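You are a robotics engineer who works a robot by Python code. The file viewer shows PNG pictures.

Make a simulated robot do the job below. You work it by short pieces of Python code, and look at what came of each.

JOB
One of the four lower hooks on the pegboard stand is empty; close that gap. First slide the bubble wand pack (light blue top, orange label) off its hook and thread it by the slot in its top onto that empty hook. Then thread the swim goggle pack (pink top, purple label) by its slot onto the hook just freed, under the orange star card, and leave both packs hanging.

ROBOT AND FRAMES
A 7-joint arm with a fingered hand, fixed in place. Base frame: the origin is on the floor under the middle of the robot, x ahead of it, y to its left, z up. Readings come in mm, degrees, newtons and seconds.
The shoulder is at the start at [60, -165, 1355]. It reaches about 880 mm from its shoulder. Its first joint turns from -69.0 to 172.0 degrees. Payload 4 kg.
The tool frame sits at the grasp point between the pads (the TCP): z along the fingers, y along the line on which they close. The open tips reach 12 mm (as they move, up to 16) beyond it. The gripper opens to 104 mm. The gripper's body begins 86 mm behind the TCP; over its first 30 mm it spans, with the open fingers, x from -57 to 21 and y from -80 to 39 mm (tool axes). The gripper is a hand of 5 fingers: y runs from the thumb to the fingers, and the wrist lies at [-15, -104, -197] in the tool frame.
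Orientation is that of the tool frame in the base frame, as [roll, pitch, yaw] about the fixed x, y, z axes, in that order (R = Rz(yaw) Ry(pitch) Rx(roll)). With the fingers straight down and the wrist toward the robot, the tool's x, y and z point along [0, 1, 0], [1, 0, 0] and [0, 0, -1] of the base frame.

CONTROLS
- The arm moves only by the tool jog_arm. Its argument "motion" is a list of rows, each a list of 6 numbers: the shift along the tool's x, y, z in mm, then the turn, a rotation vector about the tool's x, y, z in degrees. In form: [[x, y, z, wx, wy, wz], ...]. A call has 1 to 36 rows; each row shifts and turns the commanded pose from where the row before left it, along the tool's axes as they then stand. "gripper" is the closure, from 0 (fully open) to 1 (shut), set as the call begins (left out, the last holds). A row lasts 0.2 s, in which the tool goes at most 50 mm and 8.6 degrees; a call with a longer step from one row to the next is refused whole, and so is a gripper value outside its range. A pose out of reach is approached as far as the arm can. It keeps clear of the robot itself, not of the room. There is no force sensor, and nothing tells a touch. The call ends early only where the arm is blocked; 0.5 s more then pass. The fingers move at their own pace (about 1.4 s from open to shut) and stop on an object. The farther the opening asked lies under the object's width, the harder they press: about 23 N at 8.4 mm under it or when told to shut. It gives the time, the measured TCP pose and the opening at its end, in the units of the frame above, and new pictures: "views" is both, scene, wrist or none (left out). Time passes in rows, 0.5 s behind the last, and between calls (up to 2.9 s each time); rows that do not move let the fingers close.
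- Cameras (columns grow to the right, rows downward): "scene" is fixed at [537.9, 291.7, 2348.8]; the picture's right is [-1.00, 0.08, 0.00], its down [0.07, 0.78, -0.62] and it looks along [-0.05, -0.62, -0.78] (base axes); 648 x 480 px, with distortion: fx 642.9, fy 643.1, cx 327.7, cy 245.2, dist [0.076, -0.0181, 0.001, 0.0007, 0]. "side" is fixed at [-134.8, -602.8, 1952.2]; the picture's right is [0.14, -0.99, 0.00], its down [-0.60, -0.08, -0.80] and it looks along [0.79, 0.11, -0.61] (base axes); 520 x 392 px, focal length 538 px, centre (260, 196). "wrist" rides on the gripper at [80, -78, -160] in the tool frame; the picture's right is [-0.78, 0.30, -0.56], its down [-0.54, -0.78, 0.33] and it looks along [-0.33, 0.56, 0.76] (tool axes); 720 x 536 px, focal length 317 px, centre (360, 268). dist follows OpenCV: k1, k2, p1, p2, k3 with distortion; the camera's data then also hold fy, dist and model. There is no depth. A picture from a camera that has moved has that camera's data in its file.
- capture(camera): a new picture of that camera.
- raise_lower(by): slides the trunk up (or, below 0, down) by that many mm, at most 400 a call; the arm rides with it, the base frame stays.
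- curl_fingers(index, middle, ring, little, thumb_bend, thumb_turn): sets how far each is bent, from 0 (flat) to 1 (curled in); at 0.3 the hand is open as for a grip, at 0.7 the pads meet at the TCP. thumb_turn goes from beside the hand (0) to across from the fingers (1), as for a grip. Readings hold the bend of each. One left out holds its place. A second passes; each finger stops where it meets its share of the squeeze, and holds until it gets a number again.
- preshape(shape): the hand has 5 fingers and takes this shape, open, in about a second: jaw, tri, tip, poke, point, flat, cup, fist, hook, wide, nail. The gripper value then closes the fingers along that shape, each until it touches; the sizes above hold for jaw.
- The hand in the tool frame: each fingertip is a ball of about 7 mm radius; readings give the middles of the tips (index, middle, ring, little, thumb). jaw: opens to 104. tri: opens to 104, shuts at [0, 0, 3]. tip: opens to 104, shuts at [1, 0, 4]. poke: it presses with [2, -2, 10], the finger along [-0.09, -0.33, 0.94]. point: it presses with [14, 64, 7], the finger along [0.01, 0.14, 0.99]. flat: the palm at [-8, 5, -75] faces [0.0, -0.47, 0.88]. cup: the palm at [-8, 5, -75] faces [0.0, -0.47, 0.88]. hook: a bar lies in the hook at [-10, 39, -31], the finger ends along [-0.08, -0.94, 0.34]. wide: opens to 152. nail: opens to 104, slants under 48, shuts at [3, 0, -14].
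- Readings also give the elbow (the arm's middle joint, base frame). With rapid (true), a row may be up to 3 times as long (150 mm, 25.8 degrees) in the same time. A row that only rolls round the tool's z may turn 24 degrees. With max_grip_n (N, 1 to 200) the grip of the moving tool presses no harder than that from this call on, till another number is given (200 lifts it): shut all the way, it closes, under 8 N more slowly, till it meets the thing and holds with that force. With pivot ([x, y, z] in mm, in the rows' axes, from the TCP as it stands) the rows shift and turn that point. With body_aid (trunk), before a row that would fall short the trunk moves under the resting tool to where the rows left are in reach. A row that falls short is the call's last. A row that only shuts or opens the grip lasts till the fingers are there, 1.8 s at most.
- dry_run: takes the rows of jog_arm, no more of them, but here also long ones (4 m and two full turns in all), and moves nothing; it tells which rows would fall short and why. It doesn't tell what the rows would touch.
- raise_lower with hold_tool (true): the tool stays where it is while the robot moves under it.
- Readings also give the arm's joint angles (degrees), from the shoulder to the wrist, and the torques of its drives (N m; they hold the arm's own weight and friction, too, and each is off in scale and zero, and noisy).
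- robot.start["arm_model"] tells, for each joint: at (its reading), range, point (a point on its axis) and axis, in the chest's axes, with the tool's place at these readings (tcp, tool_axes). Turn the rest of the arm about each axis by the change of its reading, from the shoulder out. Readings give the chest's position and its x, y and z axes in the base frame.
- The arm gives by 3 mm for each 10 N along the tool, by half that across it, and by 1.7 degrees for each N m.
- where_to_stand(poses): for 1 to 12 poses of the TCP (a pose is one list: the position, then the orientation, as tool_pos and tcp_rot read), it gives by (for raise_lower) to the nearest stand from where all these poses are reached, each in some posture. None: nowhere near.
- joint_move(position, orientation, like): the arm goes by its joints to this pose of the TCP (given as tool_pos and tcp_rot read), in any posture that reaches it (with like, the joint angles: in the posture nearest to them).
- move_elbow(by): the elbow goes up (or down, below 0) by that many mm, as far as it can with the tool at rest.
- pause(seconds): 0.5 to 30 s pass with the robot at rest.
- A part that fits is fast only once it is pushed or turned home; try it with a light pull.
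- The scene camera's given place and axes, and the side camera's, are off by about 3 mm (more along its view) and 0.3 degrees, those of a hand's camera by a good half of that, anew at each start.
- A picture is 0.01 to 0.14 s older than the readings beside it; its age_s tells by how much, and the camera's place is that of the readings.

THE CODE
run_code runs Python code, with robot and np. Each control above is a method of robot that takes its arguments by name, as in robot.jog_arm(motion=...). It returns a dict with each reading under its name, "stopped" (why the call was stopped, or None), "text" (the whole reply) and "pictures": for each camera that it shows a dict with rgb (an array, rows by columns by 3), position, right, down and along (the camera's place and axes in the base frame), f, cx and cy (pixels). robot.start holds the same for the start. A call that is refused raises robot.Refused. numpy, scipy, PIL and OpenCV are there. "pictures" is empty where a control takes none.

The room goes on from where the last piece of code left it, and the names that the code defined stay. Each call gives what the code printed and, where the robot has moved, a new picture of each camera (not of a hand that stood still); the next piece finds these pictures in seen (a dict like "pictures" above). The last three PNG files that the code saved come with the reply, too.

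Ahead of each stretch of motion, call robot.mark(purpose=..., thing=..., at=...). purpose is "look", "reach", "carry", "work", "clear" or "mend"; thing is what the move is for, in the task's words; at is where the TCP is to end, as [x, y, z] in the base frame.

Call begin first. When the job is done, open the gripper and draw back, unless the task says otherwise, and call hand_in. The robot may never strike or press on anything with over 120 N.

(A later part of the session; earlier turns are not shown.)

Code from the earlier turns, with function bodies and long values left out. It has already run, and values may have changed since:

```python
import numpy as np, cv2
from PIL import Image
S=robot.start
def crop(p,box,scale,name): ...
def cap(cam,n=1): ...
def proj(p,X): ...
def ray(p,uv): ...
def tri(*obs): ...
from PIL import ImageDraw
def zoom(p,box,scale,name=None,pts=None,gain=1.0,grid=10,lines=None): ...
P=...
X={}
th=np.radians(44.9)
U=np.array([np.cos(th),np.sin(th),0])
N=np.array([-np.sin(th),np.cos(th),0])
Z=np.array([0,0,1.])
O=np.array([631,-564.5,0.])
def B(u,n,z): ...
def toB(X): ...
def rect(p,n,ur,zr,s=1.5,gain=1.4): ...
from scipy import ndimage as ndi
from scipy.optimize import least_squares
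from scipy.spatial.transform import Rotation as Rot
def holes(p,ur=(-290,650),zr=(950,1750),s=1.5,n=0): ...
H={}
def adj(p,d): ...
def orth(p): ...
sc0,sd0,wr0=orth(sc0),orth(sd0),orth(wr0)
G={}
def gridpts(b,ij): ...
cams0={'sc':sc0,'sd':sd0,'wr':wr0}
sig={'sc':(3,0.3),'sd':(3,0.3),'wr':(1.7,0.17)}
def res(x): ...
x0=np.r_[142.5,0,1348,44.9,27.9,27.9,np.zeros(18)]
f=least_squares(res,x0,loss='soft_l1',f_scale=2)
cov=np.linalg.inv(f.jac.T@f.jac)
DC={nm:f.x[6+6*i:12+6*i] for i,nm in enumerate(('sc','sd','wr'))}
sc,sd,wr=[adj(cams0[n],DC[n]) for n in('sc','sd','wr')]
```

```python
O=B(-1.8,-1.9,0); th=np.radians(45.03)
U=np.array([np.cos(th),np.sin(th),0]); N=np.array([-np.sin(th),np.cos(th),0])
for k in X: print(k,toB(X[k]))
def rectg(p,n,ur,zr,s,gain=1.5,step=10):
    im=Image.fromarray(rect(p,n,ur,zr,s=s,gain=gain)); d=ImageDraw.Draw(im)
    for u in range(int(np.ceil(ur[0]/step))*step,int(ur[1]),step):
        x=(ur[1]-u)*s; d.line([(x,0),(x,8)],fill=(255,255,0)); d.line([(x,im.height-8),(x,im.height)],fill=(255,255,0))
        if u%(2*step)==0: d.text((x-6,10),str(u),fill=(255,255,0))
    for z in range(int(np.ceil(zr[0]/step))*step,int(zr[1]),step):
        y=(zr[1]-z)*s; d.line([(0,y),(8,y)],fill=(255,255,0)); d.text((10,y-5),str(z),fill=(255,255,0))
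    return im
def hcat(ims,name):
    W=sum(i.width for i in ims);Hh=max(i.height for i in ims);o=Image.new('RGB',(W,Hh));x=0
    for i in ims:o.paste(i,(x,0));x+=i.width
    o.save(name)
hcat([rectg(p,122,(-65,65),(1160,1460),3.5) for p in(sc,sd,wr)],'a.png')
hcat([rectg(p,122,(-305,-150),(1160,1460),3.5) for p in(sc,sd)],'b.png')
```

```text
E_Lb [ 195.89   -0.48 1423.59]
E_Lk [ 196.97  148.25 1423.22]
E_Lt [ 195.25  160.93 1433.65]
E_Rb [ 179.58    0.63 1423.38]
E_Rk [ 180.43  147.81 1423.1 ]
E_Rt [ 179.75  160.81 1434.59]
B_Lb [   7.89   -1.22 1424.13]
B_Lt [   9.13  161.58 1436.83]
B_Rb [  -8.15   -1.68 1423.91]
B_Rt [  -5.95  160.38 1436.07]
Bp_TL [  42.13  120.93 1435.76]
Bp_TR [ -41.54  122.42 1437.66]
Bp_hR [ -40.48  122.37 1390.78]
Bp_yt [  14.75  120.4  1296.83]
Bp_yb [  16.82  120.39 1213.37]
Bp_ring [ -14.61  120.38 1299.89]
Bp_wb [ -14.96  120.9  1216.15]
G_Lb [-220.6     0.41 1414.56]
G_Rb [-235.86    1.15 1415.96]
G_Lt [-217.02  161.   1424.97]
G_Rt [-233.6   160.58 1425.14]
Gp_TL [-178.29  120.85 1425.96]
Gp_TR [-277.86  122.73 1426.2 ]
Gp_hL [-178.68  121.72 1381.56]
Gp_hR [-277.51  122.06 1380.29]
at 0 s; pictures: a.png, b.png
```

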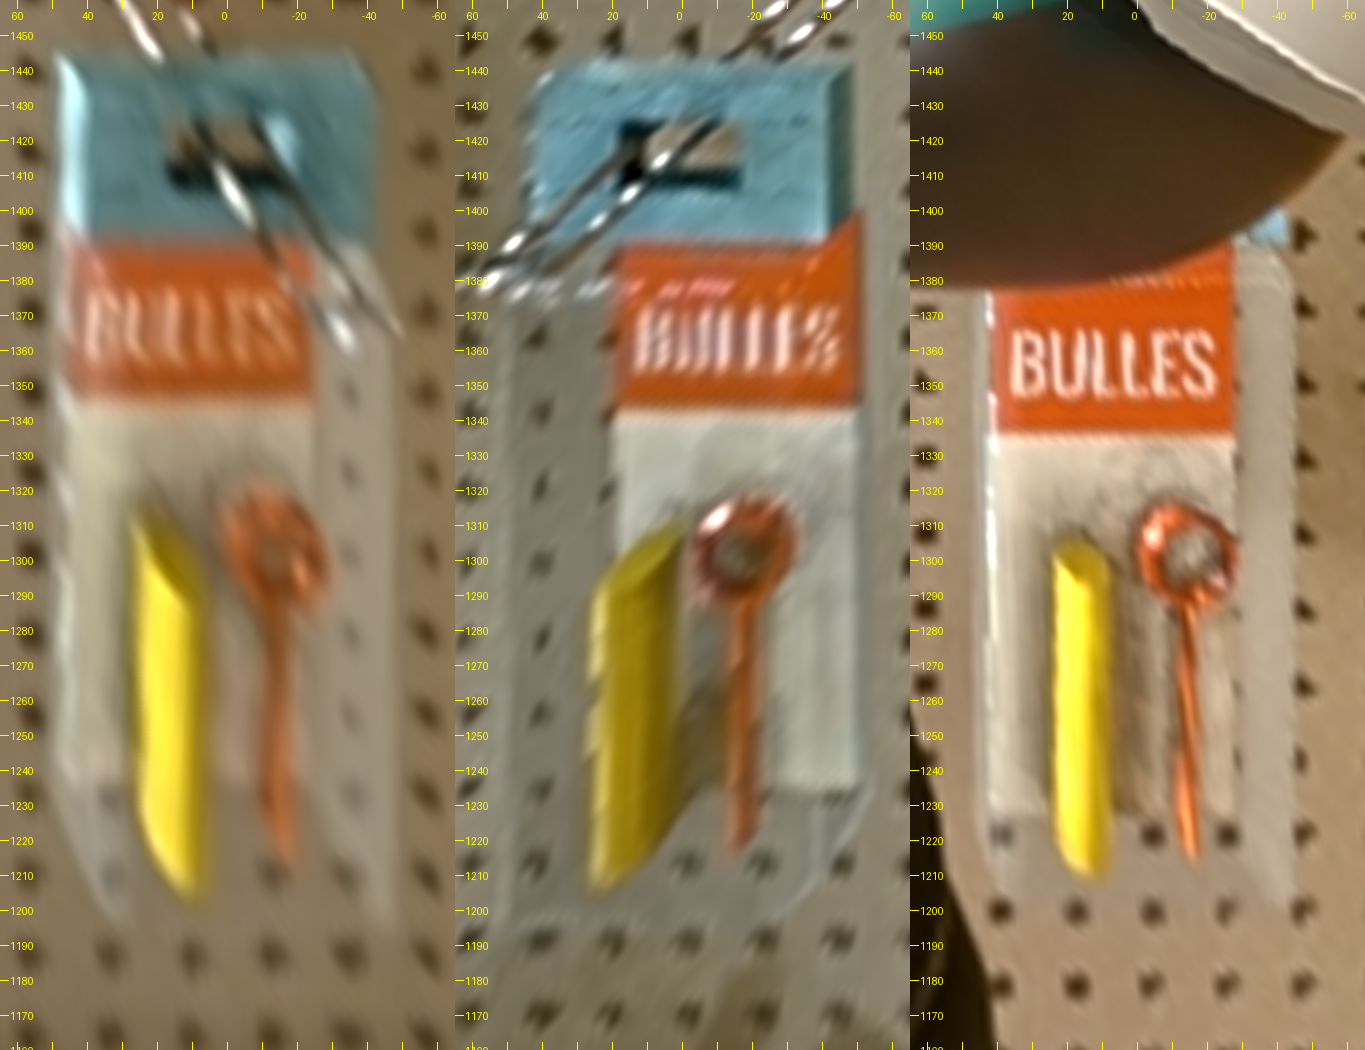

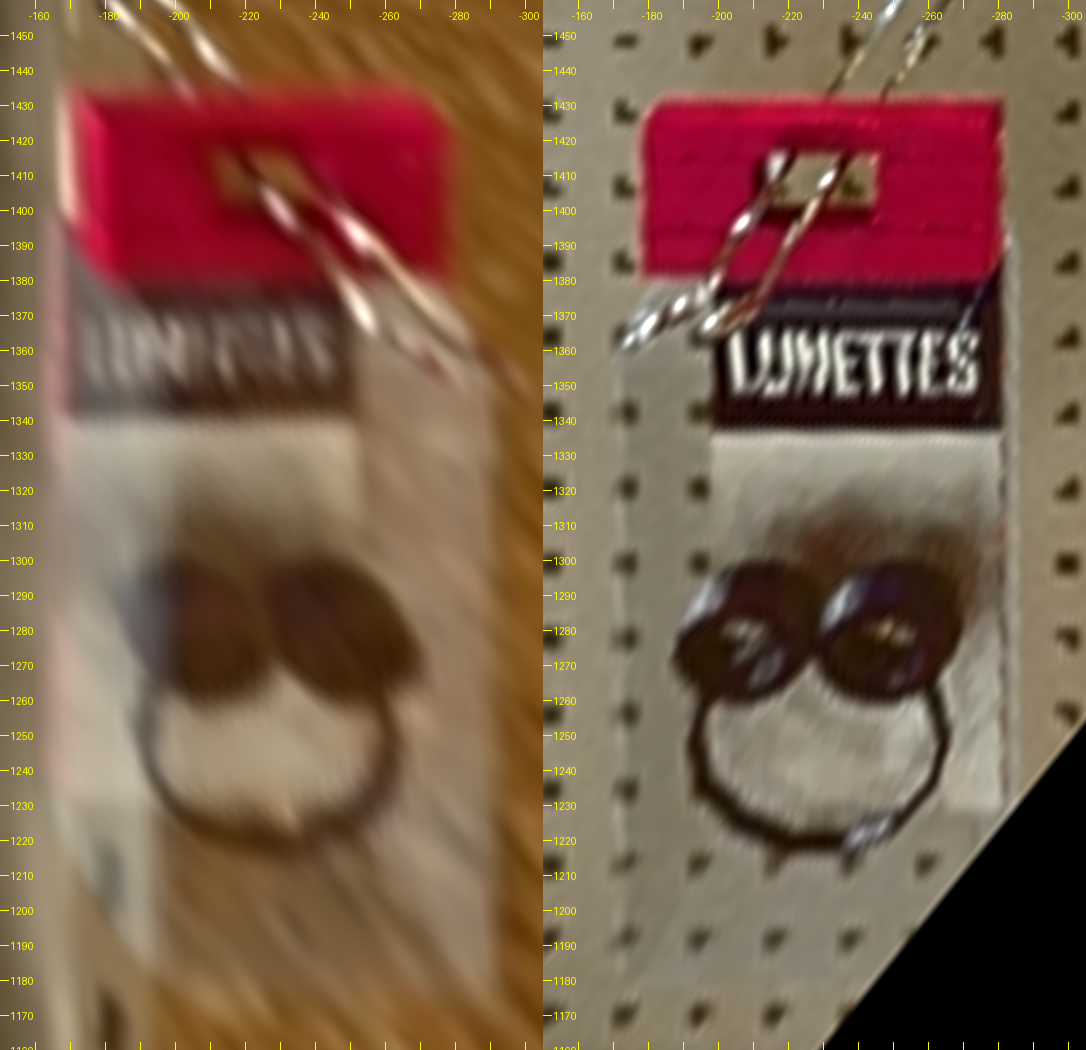

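```python
AM=S['arm_model']
q0=np.array(AM['at']);PT=np.array(AM['point']);AX=np.array(AM['axis']);AX/=np.linalg.norm(AX,axis=1)[:,None]
RNG=np.array(AM['range']);T0=np.array(AM['tcp']);R0=np.array(AM['tool_axes']).T
CP=np.array(S['chest position']);CA=np.array(S['chest axes']).T
def fk(q,cp=None):
    cp=CP if cp is None else cp
    R=np.eye(3);t=np.zeros(3);pts=[]
    for i in range(7):
        pts.append(R@PT[i]+t)
        Ri=Rot.from_rotvec(AX[i]*np.radians(q[i]-q0[i])).as_matrix()
        t=R@(PT[i]-Ri@PT[i])+t;R=R@Ri
    return cp+CA@(R@T0+t),CA@R@R0,[cp+CA@p for p in pts]
def ik(p,R,qi,w=0.02,cp=None):
    def r(q):
        a,b,_=fk(q,cp)
        return np.r_[a-p,300*Rot.from_matrix(b@R.T).as_rotvec(),w*(q-qi)]
    f=least_squares(r,np.clip(qi,RNG[:,0]+1,RNG[:,1]-1),bounds=(RNG[:,0],RNG[:,1]))
    return f.x,np.abs(f.fun[:6]).max()
RG=np.stack([Z,-U,-N],1)
def rpy(R): return Rot.from_matrix(R).as_euler('xyz',degrees=True)
def Rof(r): return Rot.from_euler('xyz',r,degrees=True).as_matrix()
print(rpy(RG),np.linalg.det(RG))
def rows_to(p0,Rc,wps):
    rows=[];p=np.array(p0,float)
    for pp,RR in wps:
        rows.append(list(np.r_[Rc.T@(pp-p),Rot.from_matrix(Rc.T@RR).as_rotvec(degrees=True)]));p=pp;Rc=RR
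    return [[float(v) for v in r] for r in rows]
rng=np.random.default_rng(0)
np.set_printoptions(precision=0)
for nm,pp in(('preB',B(0,210,1335)),('B',B(0,124,1335)),('E',B(188,124,1335)),('preG',B(-228,210,1325)),('G',B(-228,124,1325))):
    print(nm,pp);sol=[]
    for k in range(25):
        q,e=ik(pp,RG,rng.uniform(RNG[:,0],RNG[:,1]) if k else q0,w=0.001)
        if e<0.5: sol.append((np.min(np.minimum(q-RNG[:,0],RNG[:,1]-q)),q))
    for m,q in sorted(sol,key=lambda a:-a[0])[:5]: print('  ',round(m),q,fk(q)[2][3])
p0=np.array(S['tool_pos']);Rs=Rof(S['tcp_rot'])
print(robot.dry_run(motion=rows_to(p0,Rs,[(B(0,230,1335),RG),(B(0,124,1335),RG),(B(0,200,1350),RG),(B(188,200,1350),RG),(B(188,120,1335),RG),(B(188,220,1335),RG),(B(-228,220,1325),RG),(B(-228,124,1325),RG)]))['text'])
```

```text
solution.py:74: UserWarning: Gimbal lock detected. Setting third angle to zero since it is not possible to uniquely determine all angles.
[135.03 -90.     0.  ] 0.9999999999999999
preB [ 482. -419. 1335.]
   23 [ 27.  -0.   8. 121. -79. -79. 121.] [ 232. -165. 1061.]
   19 [ 26.  17.  -3. 121. 110.  96. -55.] [ 223. -262. 1071.]
   0 [ -41.  145.   16.  121.   57. -115. -123.] [ 260. -354. 1557.]
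   0 [ -40.  147.   15.  121. -121.  113.   58.] [ 261. -346. 1562.]
   0 [ 30.  36. -17. 121. 123. 115. -45.] [ 217. -360. 1123.]
B [ 543. -479. 1335.]
   25 [ 35.   2.  16. 106. 103.  70. -54.] [ 272. -183. 1089.]
   23 [ 33.  23.  -1. 106. -62. -92. 134.] [ 245. -300. 1102.]
   21 [ 37.  -2.  20. 106. 100.  66. -55.] [ 278. -159. 1093.]
   7 [ -45.  139.   18.  106. -134.  108.   44.] [ 260. -382. 1525.]
   5 [ 38.  44. -22. 106. 137. 110. -32.] [ 227. -396. 1168.]
E [ 676. -346. 1335.]
   19 [ 51.  -4.  -0.  74.  91.  85. -35.] [ 335. -143. 1156.]
   18 [ 52.   8. -17.  74. -73. -97. 147.] [ 340. -205. 1164.]
   15 [ 51.  -8.   5.  74. -94. -81. 146.] [ 334. -123. 1158.]
   12 [ 51. -11.   9.  74.  82.  78. -34.] [ 334. -106. 1161.]
   11 [  51.  -12.   11.   74. -100.  -76.  146.] [ 333. -100. 1162.]
preG [ 321. -580. 1325.]
   8 [  -3.  133.  -39.  136. -154.   99.   58.] [  86. -423. 1576.]
   8 [ -6.  31.  39. 136. 144.  85. -51.] [  44. -351. 1070.]
   8 [  45.  -12.   66.  136.  152.   43. -117.] [ 304. -110. 1124.]
   8 [ 31.  -4.  55. 136. -36. -52.  83.] [ 243. -157. 1068.]
   8 [ 47. -13.  67. 136. -27. -42.  61.] [ 310. -106. 1131.]
G [ 382. -641. 1325.]
   25 [ 24.  13.  46. 119. 137.  58. -74.] [ 206. -258. 1061.]
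   25 [ 31.   7.  50. 119. 137.  51. -82.] [ 242. -225. 1073.]
   25 [  8.  31.  37. 119. -38. -74. 127.] [ 114. -350. 1074.]
   25 [  7.  31.  36. 119. -38. -74. 127.] [ 112. -353. 1075.]
   25 [  4.  35.  35. 119. -36. -77. 131.] [  95. -371. 1085.]
would fall short: row 1, 2, 3, 4, 6, 7, 8 (row 1: joint 3, 6 at its end (1 is at the shoulder); short by 107.0 mm and 42.0 degrees; another posture of the arm reaches the last pose; with body_aid the robot looks for a place from which the rows are in reach)
fingertips at the last pose, as now bent (base frame): [[342.0, -683.0, 1333.0], [342.0, -685.0, 1316.0], [339.0, -682.0, 1299.0], [327.0, -667.0, 1284.0], [424.0, -600.0, 1327.0]]
at 0 s; pictures: scene, wrist, side
```

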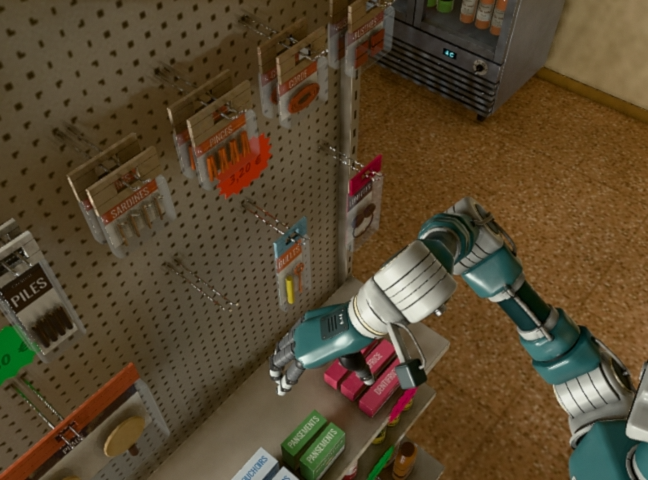

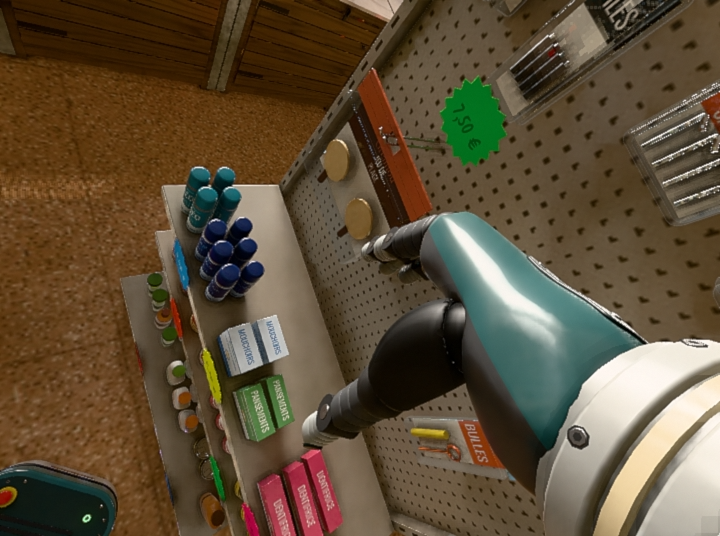

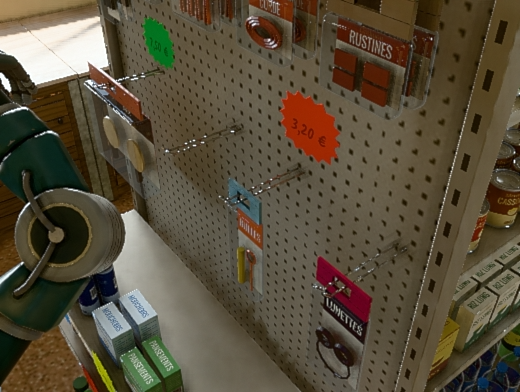

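```python
import warnings; warnings.filterwarnings('ignore')
handpts=np.array([[6,94,-6],[-43,90,-20],[0,-92,-6],[0,0,10],[80,-78,-160],[-15,-104,-197],[-20,40,-90]])
def simpath(qa,qb,n=12):
    for s in np.linspace(0,1,n+1):
        q=qa+(qb-qa)*s;p,R,pts=fk(q)
        hp=toB(p+handpts@R.T)
        print(round(s,2),toB(p),'minN',hp[:,1].min().round(),'z',R[:,2].round(2)*100,'elbow',toB(pts[3]))
for qi in([26,8,5,121,105,88,-55],[27,8,4,121,-72,-88,124]):
    q,e=ik(B(0,235,1335),RG,np.array(qi,float));print(q,e)
    simpath(q0,q)
# shelf and goods
print('green box',[toB(a) for a in [tri((sc,(316,410)),(sd,(152,338)))[0]]])
print(robot.where_to_stand(poses=[list(B(u,n,1335))+[135.03,-90,0] for u,n in((0,230),(0,124),(188,124),(188,230),(-228,124),(-228,215))])['text'])
```

```text
[ 25.   6.   1. 125. 102.  89. -59.] 0.0005182519470849911
0.0 [ 239.  414. 1558.] minN 320.0 z [   0.   -0. -100.] elbow [ -92.  418. 1560.]
0.08 [ 259.  504. 1505.] minN 417.0 z [-30.  14. -94.] elbow [ -60.  402. 1530.]
0.17 [ 245.  588. 1480.] minN 489.0 z [-61.  18. -77.] elbow [ -32.  389. 1494.]
0.25 [ 207.  652. 1485.] minN 494.0 z [-86.  12. -50.] elbow [  -8.  381. 1452.]
0.33 [ 157.  682. 1511.] minN 495.0 z [-98.  -3. -18.] elbow [  11.  378. 1407.]
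0.42 [ 107.  676. 1548.] minN 493.0 z [-96. -24.  14.] elbow [  25.  380. 1358.]
0.5 [  64.  633. 1582.] minN 488.0 z [-80. -46.  38.] elbow [  34.  387. 1309.]
0.58 [  34.  564. 1599.] minN 478.0 z [-53. -66.  53.] elbow [  36.  400. 1259.]
0.67 [  16.  480. 1591.] minN 404.0 z [-22. -81.  55.] elbow [  32.  420. 1210.]
0.75 [   7.  395. 1556.] minN 338.0 z [  9. -88.  47.] elbow [  23.  444. 1164.]
0.83 [   5.  322. 1497.] minN 287.0 z [ 36. -87.  33.] elbow [   9.  475. 1122.]
0.92 [   4.  267. 1420.] minN 255.0 z [ 56. -81.  16.] elbow [ -11.  510. 1086.]
1.0 [  -0.  235. 1335.] minN 225.0 z [ 71. -71.   0.] elbow [ -34.  549. 1056.]
[ 25.   7.   0. 125. -77. -90. 121.] 0.0006387179275861854
0.0 [ 239.  414. 1558.] minN 320.0 z [   0.   -0. -100.] elbow [ -92.  418. 1560.]
0.08 [ 330.  470. 1545.] minN 372.0 z [  3.  41. -91.] elbow [ -61.  402. 1530.]
0.17 [ 391.  535. 1555.] minN 443.0 z [ -5.  78. -62.] elbow [ -33.  389. 1493.]
0.25 [ 419.  590. 1589.] minN 492.0 z [-17.  97. -17.] elbow [  -9.  381. 1452.]
0.33 [ 418.  615. 1636.] minN 466.0 z [-23.  91.  35.] elbow [  10.  377. 1407.]
0.42 [ 395.  602. 1681.] minN 437.0 z [-14.  62.  77.] elbow [  24.  379. 1358.]
0.5 [ 361.  553. 1709.] minN 428.0 z [ 8. 22. 97.] elbow [  32.  386. 1309.]
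0.58 [ 319.  482. 1709.] minN 411.0 z [ 35. -16.  92.] elbow [  34.  399. 1259.]
0.67 [ 272.  401. 1678.] minN 340.0 z [ 59. -40.  70.] elbow [  30.  418. 1210.]
0.75 [ 218.  326. 1618.] minN 294.0 z [ 75. -50.  43.] elbow [  21.  443. 1164.]
0.83 [ 155.  267. 1536.] minN 258.0 z [ 82. -53.  22.] elbow [   6.  473. 1123.]
0.92 [  82.  234. 1439.] minN 224.0 z [ 81. -59.   9.] elbow [ -14.  507. 1086.]
1.0 [  -0.  235. 1335.] minN 225.0 z [ 71. -71.   0.] elbow [ -37.  546. 1056.]
green box [array([ 115.,  275., 1066.])]
by: 0.0
at 0 s; pictures: scene, wrist, side
```

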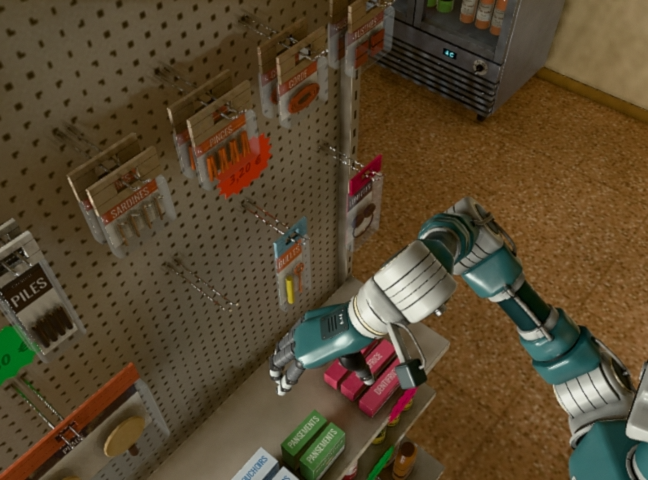

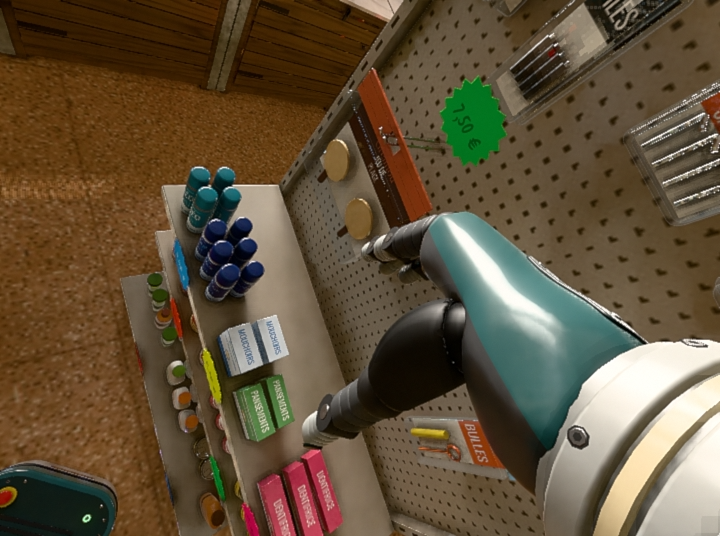

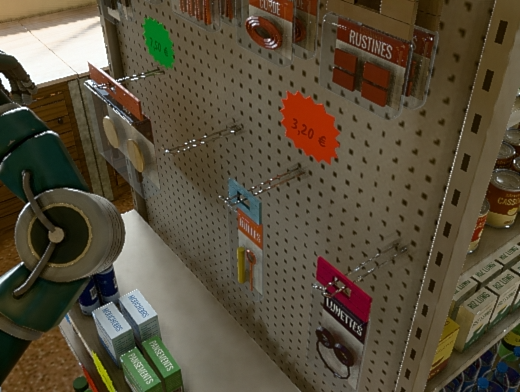

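```python
RD=np.stack([-Z,U,-N],1); print(np.linalg.det(RD),rpy(RD))
seq=[B(0,230,1320),B(0,124,1320),B(0,200,1335),B(188,200,1335),B(188,110,1320),B(188,220,1320),B(-228,220,1310),B(-228,124,1310),B(-228,200,1325),B(0,200,1335),B(0,110,1320),B(0,260,1320)]
print(robot.dry_run(motion=rows_to(p0,Rs,[(p,RD) for p in seq]))['text'])
q=q0.copy();pp,RR=p0,Rs
from scipy.spatial.transform import Slerp
for tp in seq:
    sl=Slerp([0,1],Rot.from_matrix([RR,RD]))
    for s in np.linspace(0,1,11)[1:]:
        q,e=ik(pp+(tp-pp)*s,sl(s).as_matrix(),q,w=0.05)
    pp,RR=tp,RD
    print(toB(tp),q,round(e,2),toB(fk(q)[2][3]))
```

```text
0.9999999999999999 [45. 90.  0.]
would fall short: row 1, 2, 3, 4, 5, 6, 7, 8, 9, 10, 11, 12 (row 1: joint 1, 3, 7 at its end (1 is at the shoulder); short by 95.0 mm and 24.0 degrees; the last pose is in reach with the trunk moved by -100.0 mm; with body_aid the robot looks for a place from which the rows are in reach)
fingertips at the last pose, as now bent (base frame): [[489.0, -344.0, 1315.0], [490.0, -344.0, 1332.0], [488.0, -341.0, 1349.0], [473.0, -329.0, 1364.0], [406.0, -426.0, 1321.0]]
[   0.  230. 1320.] [ 152.   79. -147.  141. -164.   73. -172.] 59.71 [-320.  418. 1411.]
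[   0.  124. 1320.] [ 147.   78. -147.  115. -164.   48. -172.] 58.07 [-313.  413. 1413.]
[  -0.  200. 1335.] [ 152.   79. -147.  134. -164.   67. -172.] 57.57 [-318.  418. 1414.]
[ 188.  200. 1335.] [ 127.   62. -126.  121. -164.   60. -172.] 37.86 [-225.  378. 1450.]
[ 188.  110. 1320.] [ 125.   61. -129.  104. -164.   44. -172.] 45.63 [-214.  374. 1449.]
[ 188.  220. 1320.] [ 141.   48. -147.  124. -164.   66. -152.] 37.73 [-177.  400. 1528.]
[-228.  220. 1310.] [ 153.   88. -147.  144. -164.   93. -172.] 164.43 [-342.  430. 1368.]
[-228.  124. 1310.] [  61.  128.  -72.  106. -164.  -12. -172.] 60.85 [-435.  609. 1456.]
[-228.  200. 1325.] [  66.  141.  -74.  120. -164.  -10. -172.] 55.78 [-443.  686. 1460.]
[  -0.  200. 1335.] [  41.  113.  -39.  134. -164.   37. -172.] 38.97 [-392.  510. 1456.]
[  -0.  110. 1320.] [  20.  109.  -25.  115. -164.   25. -172.] 47.97 [-362.  471. 1458.]
[   0.  260. 1320.] [  48.  114.  -45.  144. -164.   44. -172.] 41.27 [-403.  524. 1448.]
at 0 s; pictures: scene, wrist, side
```

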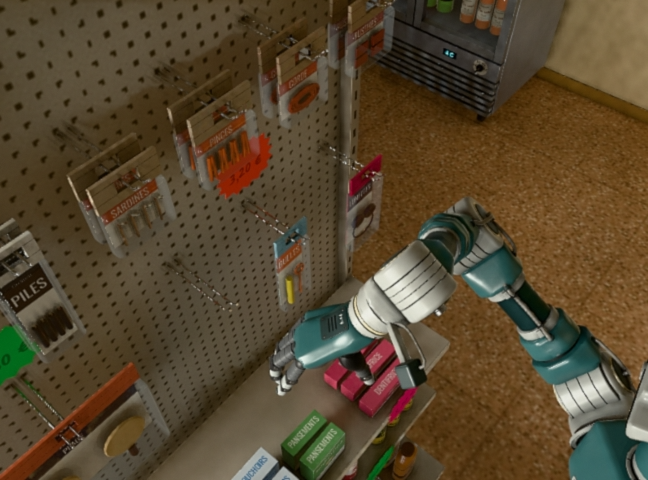

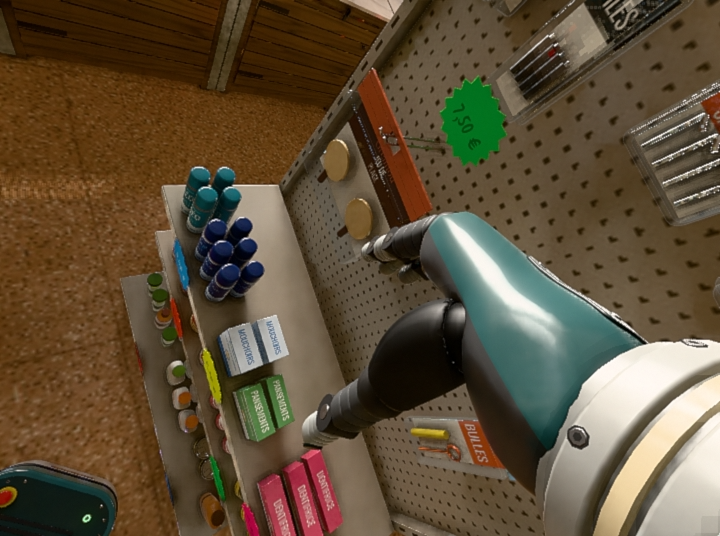

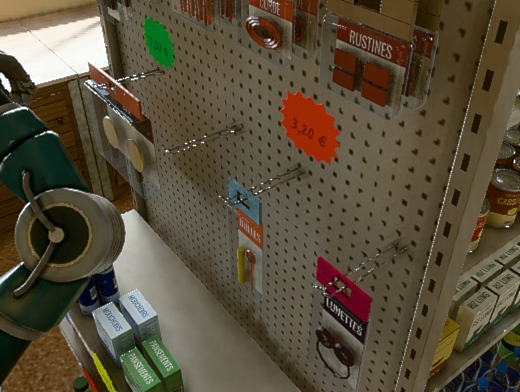

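```python
def fkb(Q):
    # batch fk
    n=len(Q);R=np.tile(np.eye(3),(n,1,1));t=np.zeros((n,3));pts=[]
    for i in range(7):
        pts.append(R@PT[i]+t)
        Ri=Rot.from_rotvec(np.radians(Q[:,i]-q0[i])[:,None]*AX[i]).as_matrix()
        t=np.einsum('nij,nj->ni',R,PT[i]-Ri@PT[i])+t;R=R@Ri
    return CP+(R@T0+t)@CA.T,CA@R@R0,[CP+p@CA.T for p in pts]
from scipy.sparse import lil_matrix
def optpath(qa,qb,K=20,wq=1.0,wp=0.6,wr=1.0):
    Q0=np.linspace(qa,qb,K+1)
    def r(x):
        Q=np.vstack([qa,x.reshape(-1,7),qb]);p,R,pts=fkb(Q)
        dR=Rot.from_matrix(R[1:]@R[:-1].transpose(0,2,1)).as_rotvec(degrees=True)
        return np.r_[wq*np.diff(Q,axis=0).ravel(),wp*np.diff(p,axis=0).ravel(),wr*dR.ravel()]
    f=least_squares(r,Q0[1:-1].ravel(),bounds=(np.tile(RNG[:,0]+8,K-1),np.tile(RNG[:,1]-8,K-1)),max_nfev=60)
    return np.vstack([qa,f.x.reshape(-1,7),qb])
PATH={}
for nm,qi in(('pos',[26,8,5,121,105,88,-55]),('neg',[27,8,4,121,-72,-88,124])):
    qb,e=ik(B(0,235,1335),RG,np.array(qi,float))
    Q=optpath(q0,qb,wq=0.7,wp=0.8,wr=1.5);p,R,pts=fkb(Q);PATH[nm]=Q
    dR=np.linalg.norm(Rot.from_matrix(R[1:]@R[:-1].transpose(0,2,1)).as_rotvec(degrees=True),axis=1)
    print(nm,'len',np.linalg.norm(np.diff(p,axis=0),axis=1).sum(),'rot',dR.sum())
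    for i in range(0,21,2): print(Q[i],toB(p[i]),'z',R[i][:,2]*100,'x',R[i][:,0]*100,'elb',toB(pts[3][i]))
    print(robot.dry_run(motion=rows_to(p0,Rs,list(zip(p[1:],R[1:]))))['text'])
```

```text
pos len 382.1688591285055 rot 287.47488663166877
[ 134.   34.  -81.   81.  -87.  104. -132.] [ 239.  414. 1558.] z [   0.   -0. -100.] x [ -0. 100.  -0.] elb [ -92.  418. 1560.]
[ 121.   40.  -69.   72.  -69.  106. -132.] [ 214.  408. 1539.] z [-34.  38. -86.] x [-3. 91. 41.] elb [-103.  381. 1502.]
[ 106.   45.  -58.   67.  -50.  107. -129.] [ 189.  402. 1521.] z [-63.  61. -49.] x [ 8. 67. 74.] elb [-109.  357. 1434.]
[  88.   46.  -47.   65.  -31.  107. -123.] [ 165.  393. 1503.] z [-81.  59.   1.] x [29. 38. 88.] elb [-112.  347. 1358.]
[  69.   43.  -36.   67.  -12.  107. -115.] [ 139.  382. 1486.] z [-83.  33.  45.] x [52. 17. 83.] elb [-102.  356. 1278.]
[  54.   34.  -25.   71.    4.  107. -103.] [ 114.  365. 1468.] z [-70. -10.  70.] x [69. 13. 71.] elb [ -78.  386. 1203.]
[ 45.  23. -18.  77.  20. 107. -89.] [  88.  343. 1446.] z [-48. -53.  70.] x [71. 23. 67.] elb [ -44.  428. 1148.]
[ 41.  16. -15.  84.  37. 107. -77.] [  64.  317. 1420.] z [-21. -83.  52.] x [58. 32. 75.] elb [ -18.  465. 1118.]
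[ 36.  11. -13.  96.  56. 104. -67.] [  42.  290. 1392.] z [ 10. -95.  30.] x [37. 31. 87.] elb [ -10.  495. 1096.]
[ 31.   8.  -8. 110.  77.  97. -61.] [  21.  262. 1364.] z [ 43. -90.  11.] x [17. 19. 97.] elb [ -16.  524. 1075.]
[ 25.   6.   1. 125. 102.  89. -59.] [  -0.  235. 1335.] z [ 71. -71.   0.] x [  0.   0. 100.] elb [ -34.  549. 1056.]
every row is in reach
fingertips at the last pose, as now bent (base frame): [[425.0, -444.0, 1343.0], [425.0, -445.0, 1326.0], [422.0, -442.0, 1309.0], [410.0, -428.0, 1294.0], [507.0, -360.0, 1337.0]]
neg len 384.4928731557522 rot 346.93514355893075
[ 134.   34.  -81.   81.  -87.  104. -132.] [ 239.  414. 1558.] z [   0.   -0. -100.] x [ -0. 100.  -0.] elb [ -92.  418. 1560.]
[ 118.   41.  -66.   71.  -68.  107. -121.] [ 215.  406. 1538.] z [-38.  51. -77.] x [15. 85. 50.] elb [-101.  375. 1489.]
[  97.   45.  -48.   68.  -48.  107. -106.] [ 191.  396. 1520.] z [-61.  77. -20.] x [46. 54. 70.] elb [-110.  350. 1398.]
[ 73.  42. -26.  68. -32. 107. -85.] [ 166.  381. 1504.] z [-63.  65.  43.] x [75. 35. 56.] elb [ -98.  353. 1295.]
[ 52.  29.  -3.  73. -20. 104. -58.] [ 140.  361. 1488.] z [-44.  29.  85.] x [86. 42. 30.] elb [ -59.  397. 1189.]
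[ 37.  11.  15.  86. -15.  88. -31.] [ 113.  337. 1471.] z [ -6.  -8. 100.] x [79. 61.  9.] elb [ -17.  484. 1102.]
[ 27.  -6.  27. 104. -18.  62.  -3.] [  86.  312. 1453.] z [ 39. -32.  86.] x [58. 81.  4.] elb [  20.  586. 1061.]
[ 20. -15.  31. 122. -29.  29.  27.] [  59.  287. 1432.] z [ 75. -38.  55.] x [34. 92. 17.] elb [  27.  652. 1049.]
[ 16. -15.  26. 134. -52.  -7.  64.] [  35.  266. 1407.] z [ 89. -40.  22.] x [24. 81. 53.] elb [  14.  667. 1042.]
[ 17.  -7.  12. 134. -74. -48.  97.] [  16.  249. 1374.] z [ 85. -53.   7.] x [20. 44. 88.] elb [ -13.  630. 1036.]
[ 25.   7.   0. 125. -77. -90. 121.] [  -0.  235. 1335.] z [ 71. -71.   0.] x [  0.   0. 100.] elb [ -37.  546. 1056.]
every row is in reach
fingertips at the last pose, as now bent (base frame): [[425.0, -444.0, 1343.0], [425.0, -445.0, 1326.0], [422.0, -443.0, 1309.0], [410.0, -428.0, 1293.0], [507.0, -360.0, 1336.0]]
at 0 s; pictures: scene, wrist, side
```

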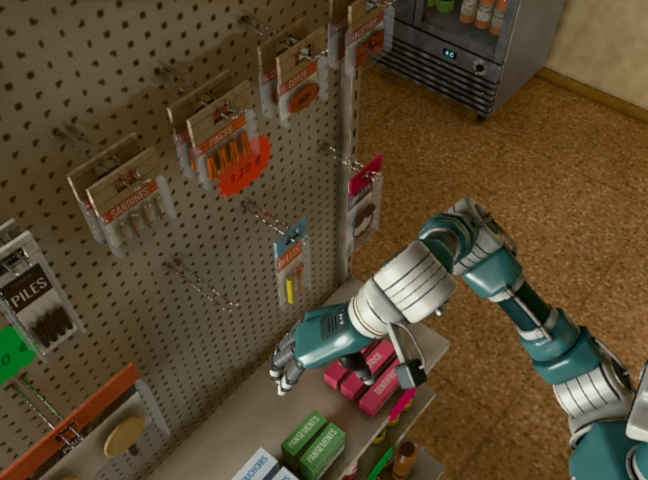

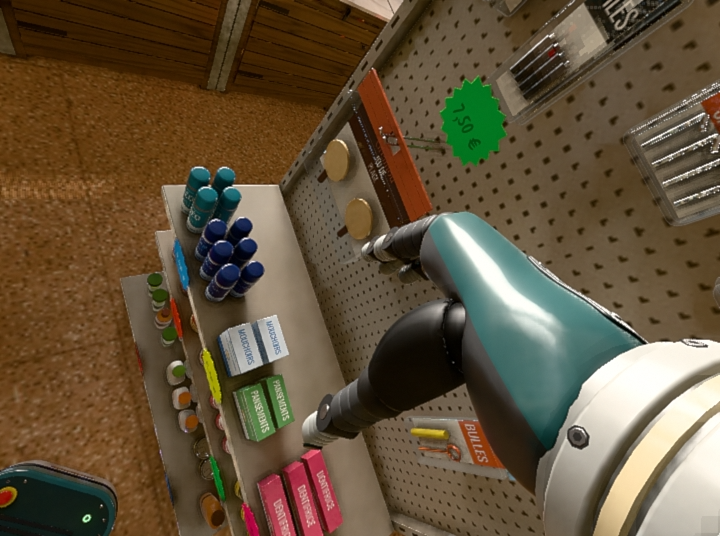

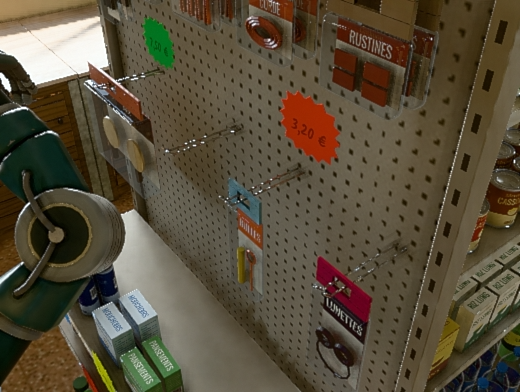

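```python
HP=np.array([[6,80,0],[-43,75,-20],[0,-80,0],[80,-78,-160],[-15,-104,-197],[-20,0,-90]],float)
HR=np.array([15,15,15,45,65,50.])
def clear(Q):
    p,R,pts=fkb(Q)
    hp=p[:,None]+np.einsum('nij,kj->nki',R,HP)
    allp=np.concatenate([hp,pts[3][:,None],((pts[3]+pts[5])/2)[:,None]],1);rad=np.r_[HR,70,60]
    b=toB(allp)
    cb=b[...,1]-rad-165
    ct=np.hypot(allp[:,:6,0],allp[:,:6,1])-rad[:6]-190
    return cb,ct,p,R,pts
def optpath2(qa,Qinit,pt,Rt,wq=0.5,wp=0.5,wr=1.5):
    K=len(Qinit)-1
    mb=np.interp(np.linspace(0,1,K+1),[0,0.8,1],[70,70,40])[:,None]
    def r(x):
        Q=np.vstack([qa,x.reshape(-1,7)]);cb,ct,p,R,pts=clear(Q)
        dR=Rot.from_matrix(R[1:]@R[:-1].transpose(0,2,1)).as_rotvec(degrees=True)
        return np.r_[wq*np.diff(Q,axis=0).ravel(),wp*np.diff(p,axis=0).ravel(),wr*dR.ravel(),
           2*np.minimum(cb-mb,0).ravel(),2*np.minimum(ct-40,0).ravel(),20*(p[-1]-pt),60*Rot.from_matrix(R[-1]@Rt.T).as_rotvec(degrees=True)]
    f=least_squares(r,np.clip(Qinit[1:],RNG[:,0]+11,RNG[:,1]-11).ravel(),bounds=(np.tile(RNG[:,0]+10,K),np.tile(RNG[:,1]-10,K)),max_nfev=80)
    return np.vstack([qa,f.x.reshape(-1,7)]),f.cost
P2={}
for nm in PATH:
    Q,c=optpath2(q0,PATH[nm],B(0,235,1335),RG);cb,ct,p,R,pts=clear(Q);P2[nm]=Q
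    dR=np.linalg.norm(Rot.from_matrix(R[1:]@R[:-1].transpose(0,2,1)).as_rotvec(degrees=True),axis=1)
    print(nm,c,'len',np.linalg.norm(np.diff(p,axis=0),axis=1).sum(),'rot',dR.sum(),cb.min(),ct.min())
    for i in range(0,21,2): print(Q[i],toB(p[i]),'z',R[i][:,2]*100,'x',R[i][:,0]*100,'elb',toB(pts[3][i]),'wr',toB(pts[5][i]))
    print(robot.dry_run(motion=rows_to(p0,Rs,list(zip(p[1:],R[1:]))+[(s,RG) for s in seq]))['text'])
```

```text
pos 6267.849335356852 len 529.5745466938077 rot 262.90222970924066 55.006341518053205 124.18440253891413
[ 134.   34.  -81.   81.  -87.  104. -132.] [ 239.  414. 1558.] z [   0.   -0. -100.] x [ -0. 100.  -0.] elb [ -92.  418. 1560.] wr [ 155.  478. 1755.]
[ 126.   39.  -73.   77.  -65.  105. -132.] [ 211.  447. 1541.] z [-34.  28. -90.] x [-13.  93.  34.] elb [-105.  391. 1521.] wr [ 125.  402. 1743.]
[ 114.   44.  -66.   77.  -45.  105. -130.] [ 182.  480. 1527.] z [-67.  41. -61.] x [-13.  75.  64.] elb [-111.  366. 1466.] wr [ 120.  335. 1686.]
[  96.   44.  -54.   81.  -26.  105. -125.] [ 152.  507. 1516.] z [-92.  33. -22.] x [-0. 54. 84.] elb [ -99.  350. 1393.] wr [ 142.  300. 1598.]
[  75.   38.  -40.   87.  -11.  105. -116.] [ 122.  516. 1508.] z [-98.   7.  19.] x [20. 37. 91.] elb [ -71.  355. 1299.] wr [ 176.  299. 1496.]
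[  57.   27.  -25.   91.    1.  105. -103.] [  92.  490. 1497.] z [-83. -29.  47.] x [40. 29. 87.] elb [ -35.  395. 1202.] wr [ 202.  319. 1404.]
[ 46.  13. -15.  94.  14. 105. -86.] [  65.  448. 1477.] z [-56. -64.  52.] x [43. 31. 85.] elb [   9.  460. 1137.] wr [ 225.  357. 1350.]
[ 41.   4. -11.  98.  30. 105. -74.] [  45.  396. 1445.] z [-24. -88.  41.] x [33. 32. 89.] elb [  31.  505. 1110.] wr [ 236.  392. 1328.]
[ 36.   2. -10. 105.  51. 102. -66.] [  28.  343. 1409.] z [  9. -96.  25.] x [19. 26. 94.] elb [  28.  530. 1092.] wr [ 220.  420. 1323.]
[ 31.   2.  -6. 115.  74.  95. -61.] [  14.  288. 1372.] z [ 43. -90.  10.] x [ 8. 15. 99.] elb [  10.  548. 1072.] wr [ 174.  436. 1323.]
[ 25.   3.   2. 125. 101.  86. -60.] [   0.  235. 1335.] z [ 71. -71.   0.] x [  0.   0. 100.] elb [ -22.  560. 1055.] wr [ 105.  432. 1320.]
every row is in reach
fingertips at the last pose, as now bent (base frame): [[407.0, -426.0, 1327.0], [407.0, -428.0, 1310.0], [404.0, -425.0, 1293.0], [392.0, -410.0, 1278.0], [489.0, -343.0, 1321.0]]
neg 9403.270497727486 len 564.9703644546896 rot 321.20232788354275 51.4901668078067 134.01110848120965
[ 134.   34.  -81.   81.  -87.  104. -132.] [ 239.  414. 1558.] z [   0.   -0. -100.] x [ -0. 100.  -0.] elb [ -92.  418. 1560.] wr [ 155.  478. 1755.]
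[ 127.   39.  -78.   76.  -59.  105. -124.] [ 212.  456. 1535.] z [-43.  36. -82.] x [ 4. 92. 39.] elb [-107.  393. 1525.] wr [ 135.  392. 1735.]
[ 111.   44.  -69.   78.  -36.  105. -111.] [ 184.  494. 1518.] z [-78.  52. -35.] x [23. 76. 61.] elb [-112.  362. 1454.] wr [ 137.  322. 1652.]
[ 85.  43. -49.  85. -18. 105. -93.] [ 154.  521. 1509.] z [-90.  38.  23.] x [44. 68. 59.] elb [ -90.  349. 1347.] wr [ 164.  299. 1537.]
[ 59.  31. -25.  89.  -5. 105. -68.] [ 123.  497. 1502.] z [-72.   7.  70.] x [51. 74. 45.] elb [ -50.  385. 1216.] wr [ 185.  299. 1417.]
[ 41.  13.  -4.  95.   3.  97. -38.] [  92.  441. 1490.] z [-35. -18.  92.] x [44. 84. 33.] elb [ -12.  470. 1116.] wr [ 175.  315. 1325.]
[ 28.  -3.  14. 106.   4.  74.  -9.] [  61.  383. 1475.] z [ 12. -32.  94.] x [28. 92. 28.] elb [  17.  573. 1065.] wr [ 130.  350. 1265.]
[ 22. -13.  27. 119.  -4.  42.  19.] [  30.  324. 1459.] z [ 56. -31.  77.] x [ 9. 95. 31.] elb [  26.  637. 1051.] wr [  54.  383. 1244.]
[ 19. -13.  34. 131. -30.   7.  59.] [   4.  273. 1438.] z [ 84. -27.  46.] x [-1. 85. 53.] elb [  16.  645. 1045.] wr [ -11.  413. 1264.]
[ 19. -13.  23. 134. -70. -31. 100.] [  -3.  245. 1395.] z [ 86. -47.  22.] x [ 5. 50. 87.] elb [  19.  647. 1046.] wr [  30.  441. 1292.]
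[ 27. -13.  12. 125. -87. -69. 118.] [  -0.  235. 1335.] z [ 71. -71.   0.] x [  0.   0. 100.] elb [  50.  621. 1067.] wr [ 104.  432. 1320.]
every row is in reach
fingertips at the last pose, as now bent (base frame): [[407.0, -426.0, 1327.0], [407.0, -427.0, 1310.0], [404.0, -425.0, 1293.0], [392.0, -410.0, 1278.0], [489.0, -343.0, 1321.0]]
at 0 s; pictures: scene, wrist, side
```

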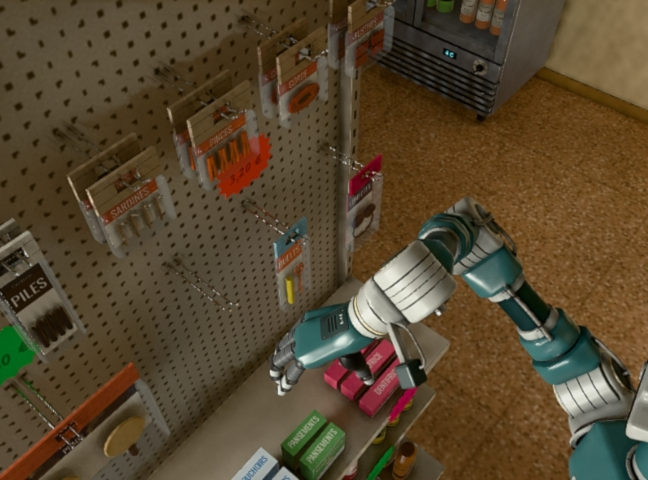

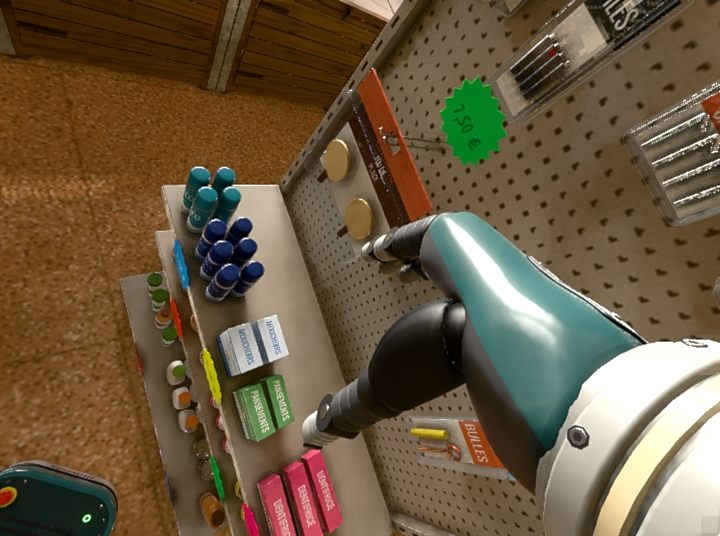

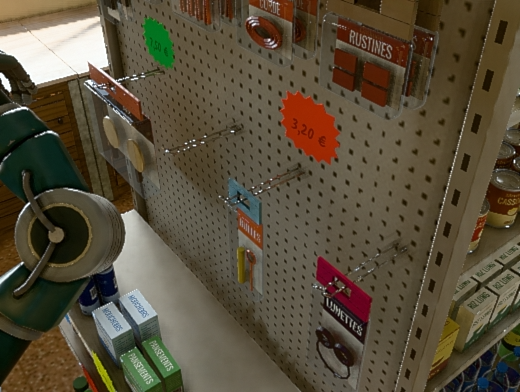

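```python
from scipy.interpolate import CubicSpline
# upper packs and shelf goods
for nm,a,b in(('corde ring',(303,97),(263,33)),('green box',(316,410),(152,338))):
    x,e=tri((sc,a),(sd,b));print(nm,toB(x),e)
x,e=tri((sc,(268,449)),(wr,(278,316)));print('tissue',toB(x),e)
x,e=tri((sd,(104,270)),(wr,(256,268)));print('bottle',toB(x),e)
Q=P2['pos'];cs=CubicSpline(np.linspace(0,1,len(Q)),Q)
ss=np.linspace(0,1,401);p,R,_=fkb(cs(ss))
dR=np.r_[0,np.cumsum(np.linalg.norm(Rot.from_matrix(R[1:]@R[:-1].transpose(0,2,1)).as_rotvec(degrees=True),axis=1))]
w=np.ones(36);w[:2]=[0.5,0.85];w[-4:]=[0.9,0.7,0.5,0.25]
si=np.interp(np.cumsum(w)/w.sum()*dR[-1],dR,ss);p,R,_=fkb(cs(si))
pa,Ra,_=fk(q0); PRE=B(0,235,1335)
off=(p0-pa)[None]*(1-si[:,None])+(PRE-p[-1])[None]*si[:,None]
wps=[(p[i]+off[i],R[i]) for i in range(36)];wps[-1]=(PRE,RG)
rows1=rows_to(p0,Rs,wps);a=np.array(rows1)
np.set_printoptions(precision=1)
print(np.linalg.norm(a[:,:3],axis=1),np.linalg.norm(a[:,3:],axis=1))
print(robot.dry_run(motion=rows1)['text'])
```

```text
corde ring [ -50.  120. 1708.] [0.9548370649232923, 0.9548370649235015]
green box [ 115.  275. 1066.] [0.36135350268043726, 0.3613535026804104]
tissue [ 290.  326. 1273.] [4.463390772304894, 4.463390772304965]
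bottle [449. 235. 980.] [12.319610219327085, 12.319610219327071]
[ 6.6 11.2 13.1 13.  12.8 12.7 12.5 12.2 11.9 11.5 11.1 11.1 10.6  8.8  8.3  9.4 10.7 11.6 12.6 13.9 15.5 17.  18.5 19.9 21.  21.7 22.1 22.3 22.5
 22.7 22.8 23.  20.8 16.2 11.6  5.8] [3.7 6.6 7.8 7.8 7.8 7.8 7.8 7.8 7.8 7.8 7.8 7.8 7.8 7.8 7.8 7.8 7.8 7.8 7.8 7.8 7.8 7.8 7.8 7.8 7.8 7.8 7.8 7.8 7.8 7.8 7.8 7.8 7.  5.5 3.9 2. ]
every row is in reach
fingertips at the last pose, as now bent (base frame): [[425.0, -444.0, 1342.0], [425.0, -445.0, 1325.0], [422.0, -442.0, 1308.0], [410.0, -428.0, 1293.0], [507.0, -360.0, 1336.0]]
at 0 s; pictures: scene, wrist, side
```

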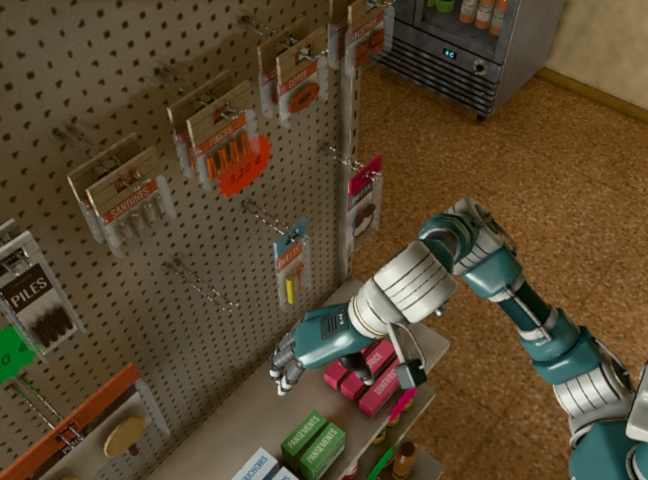

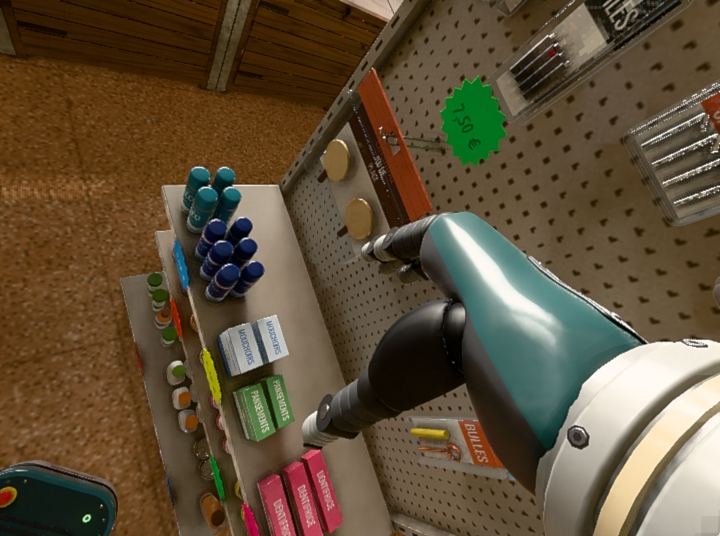

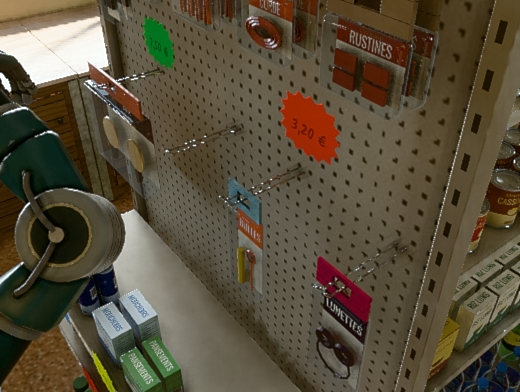

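```python
def onz(p,uv,z):
    o,d=ray(p,uv);return o+d*(z-o[2])/d[2]
for z in(1066,1100,1273):
    x=onz(sc,(262,448),z);print(z,toB(x),proj(sd,x),proj(wr,x))
zoom(sd,(50,230,210,392),5,'a.png');zoom(sc,(220,400,360,480),6,'b.png');zoom(wr,(170,150,330,450),3,'c.png',grid=20)
```

```text
1066 [ 246.2  243.5 1066. ] [[136.3 292. ]] [[286.9 346.3]]
1100 [ 254.   254.8 1100. ] [[127.7 281.4]] [[287.1 342. ]]
1273 [ 293.7  312.5 1273. ] [[ 78.4 220.9]] [[288.5 311.2]]
at 0 s; pictures: a.png, b.png, c.png
```

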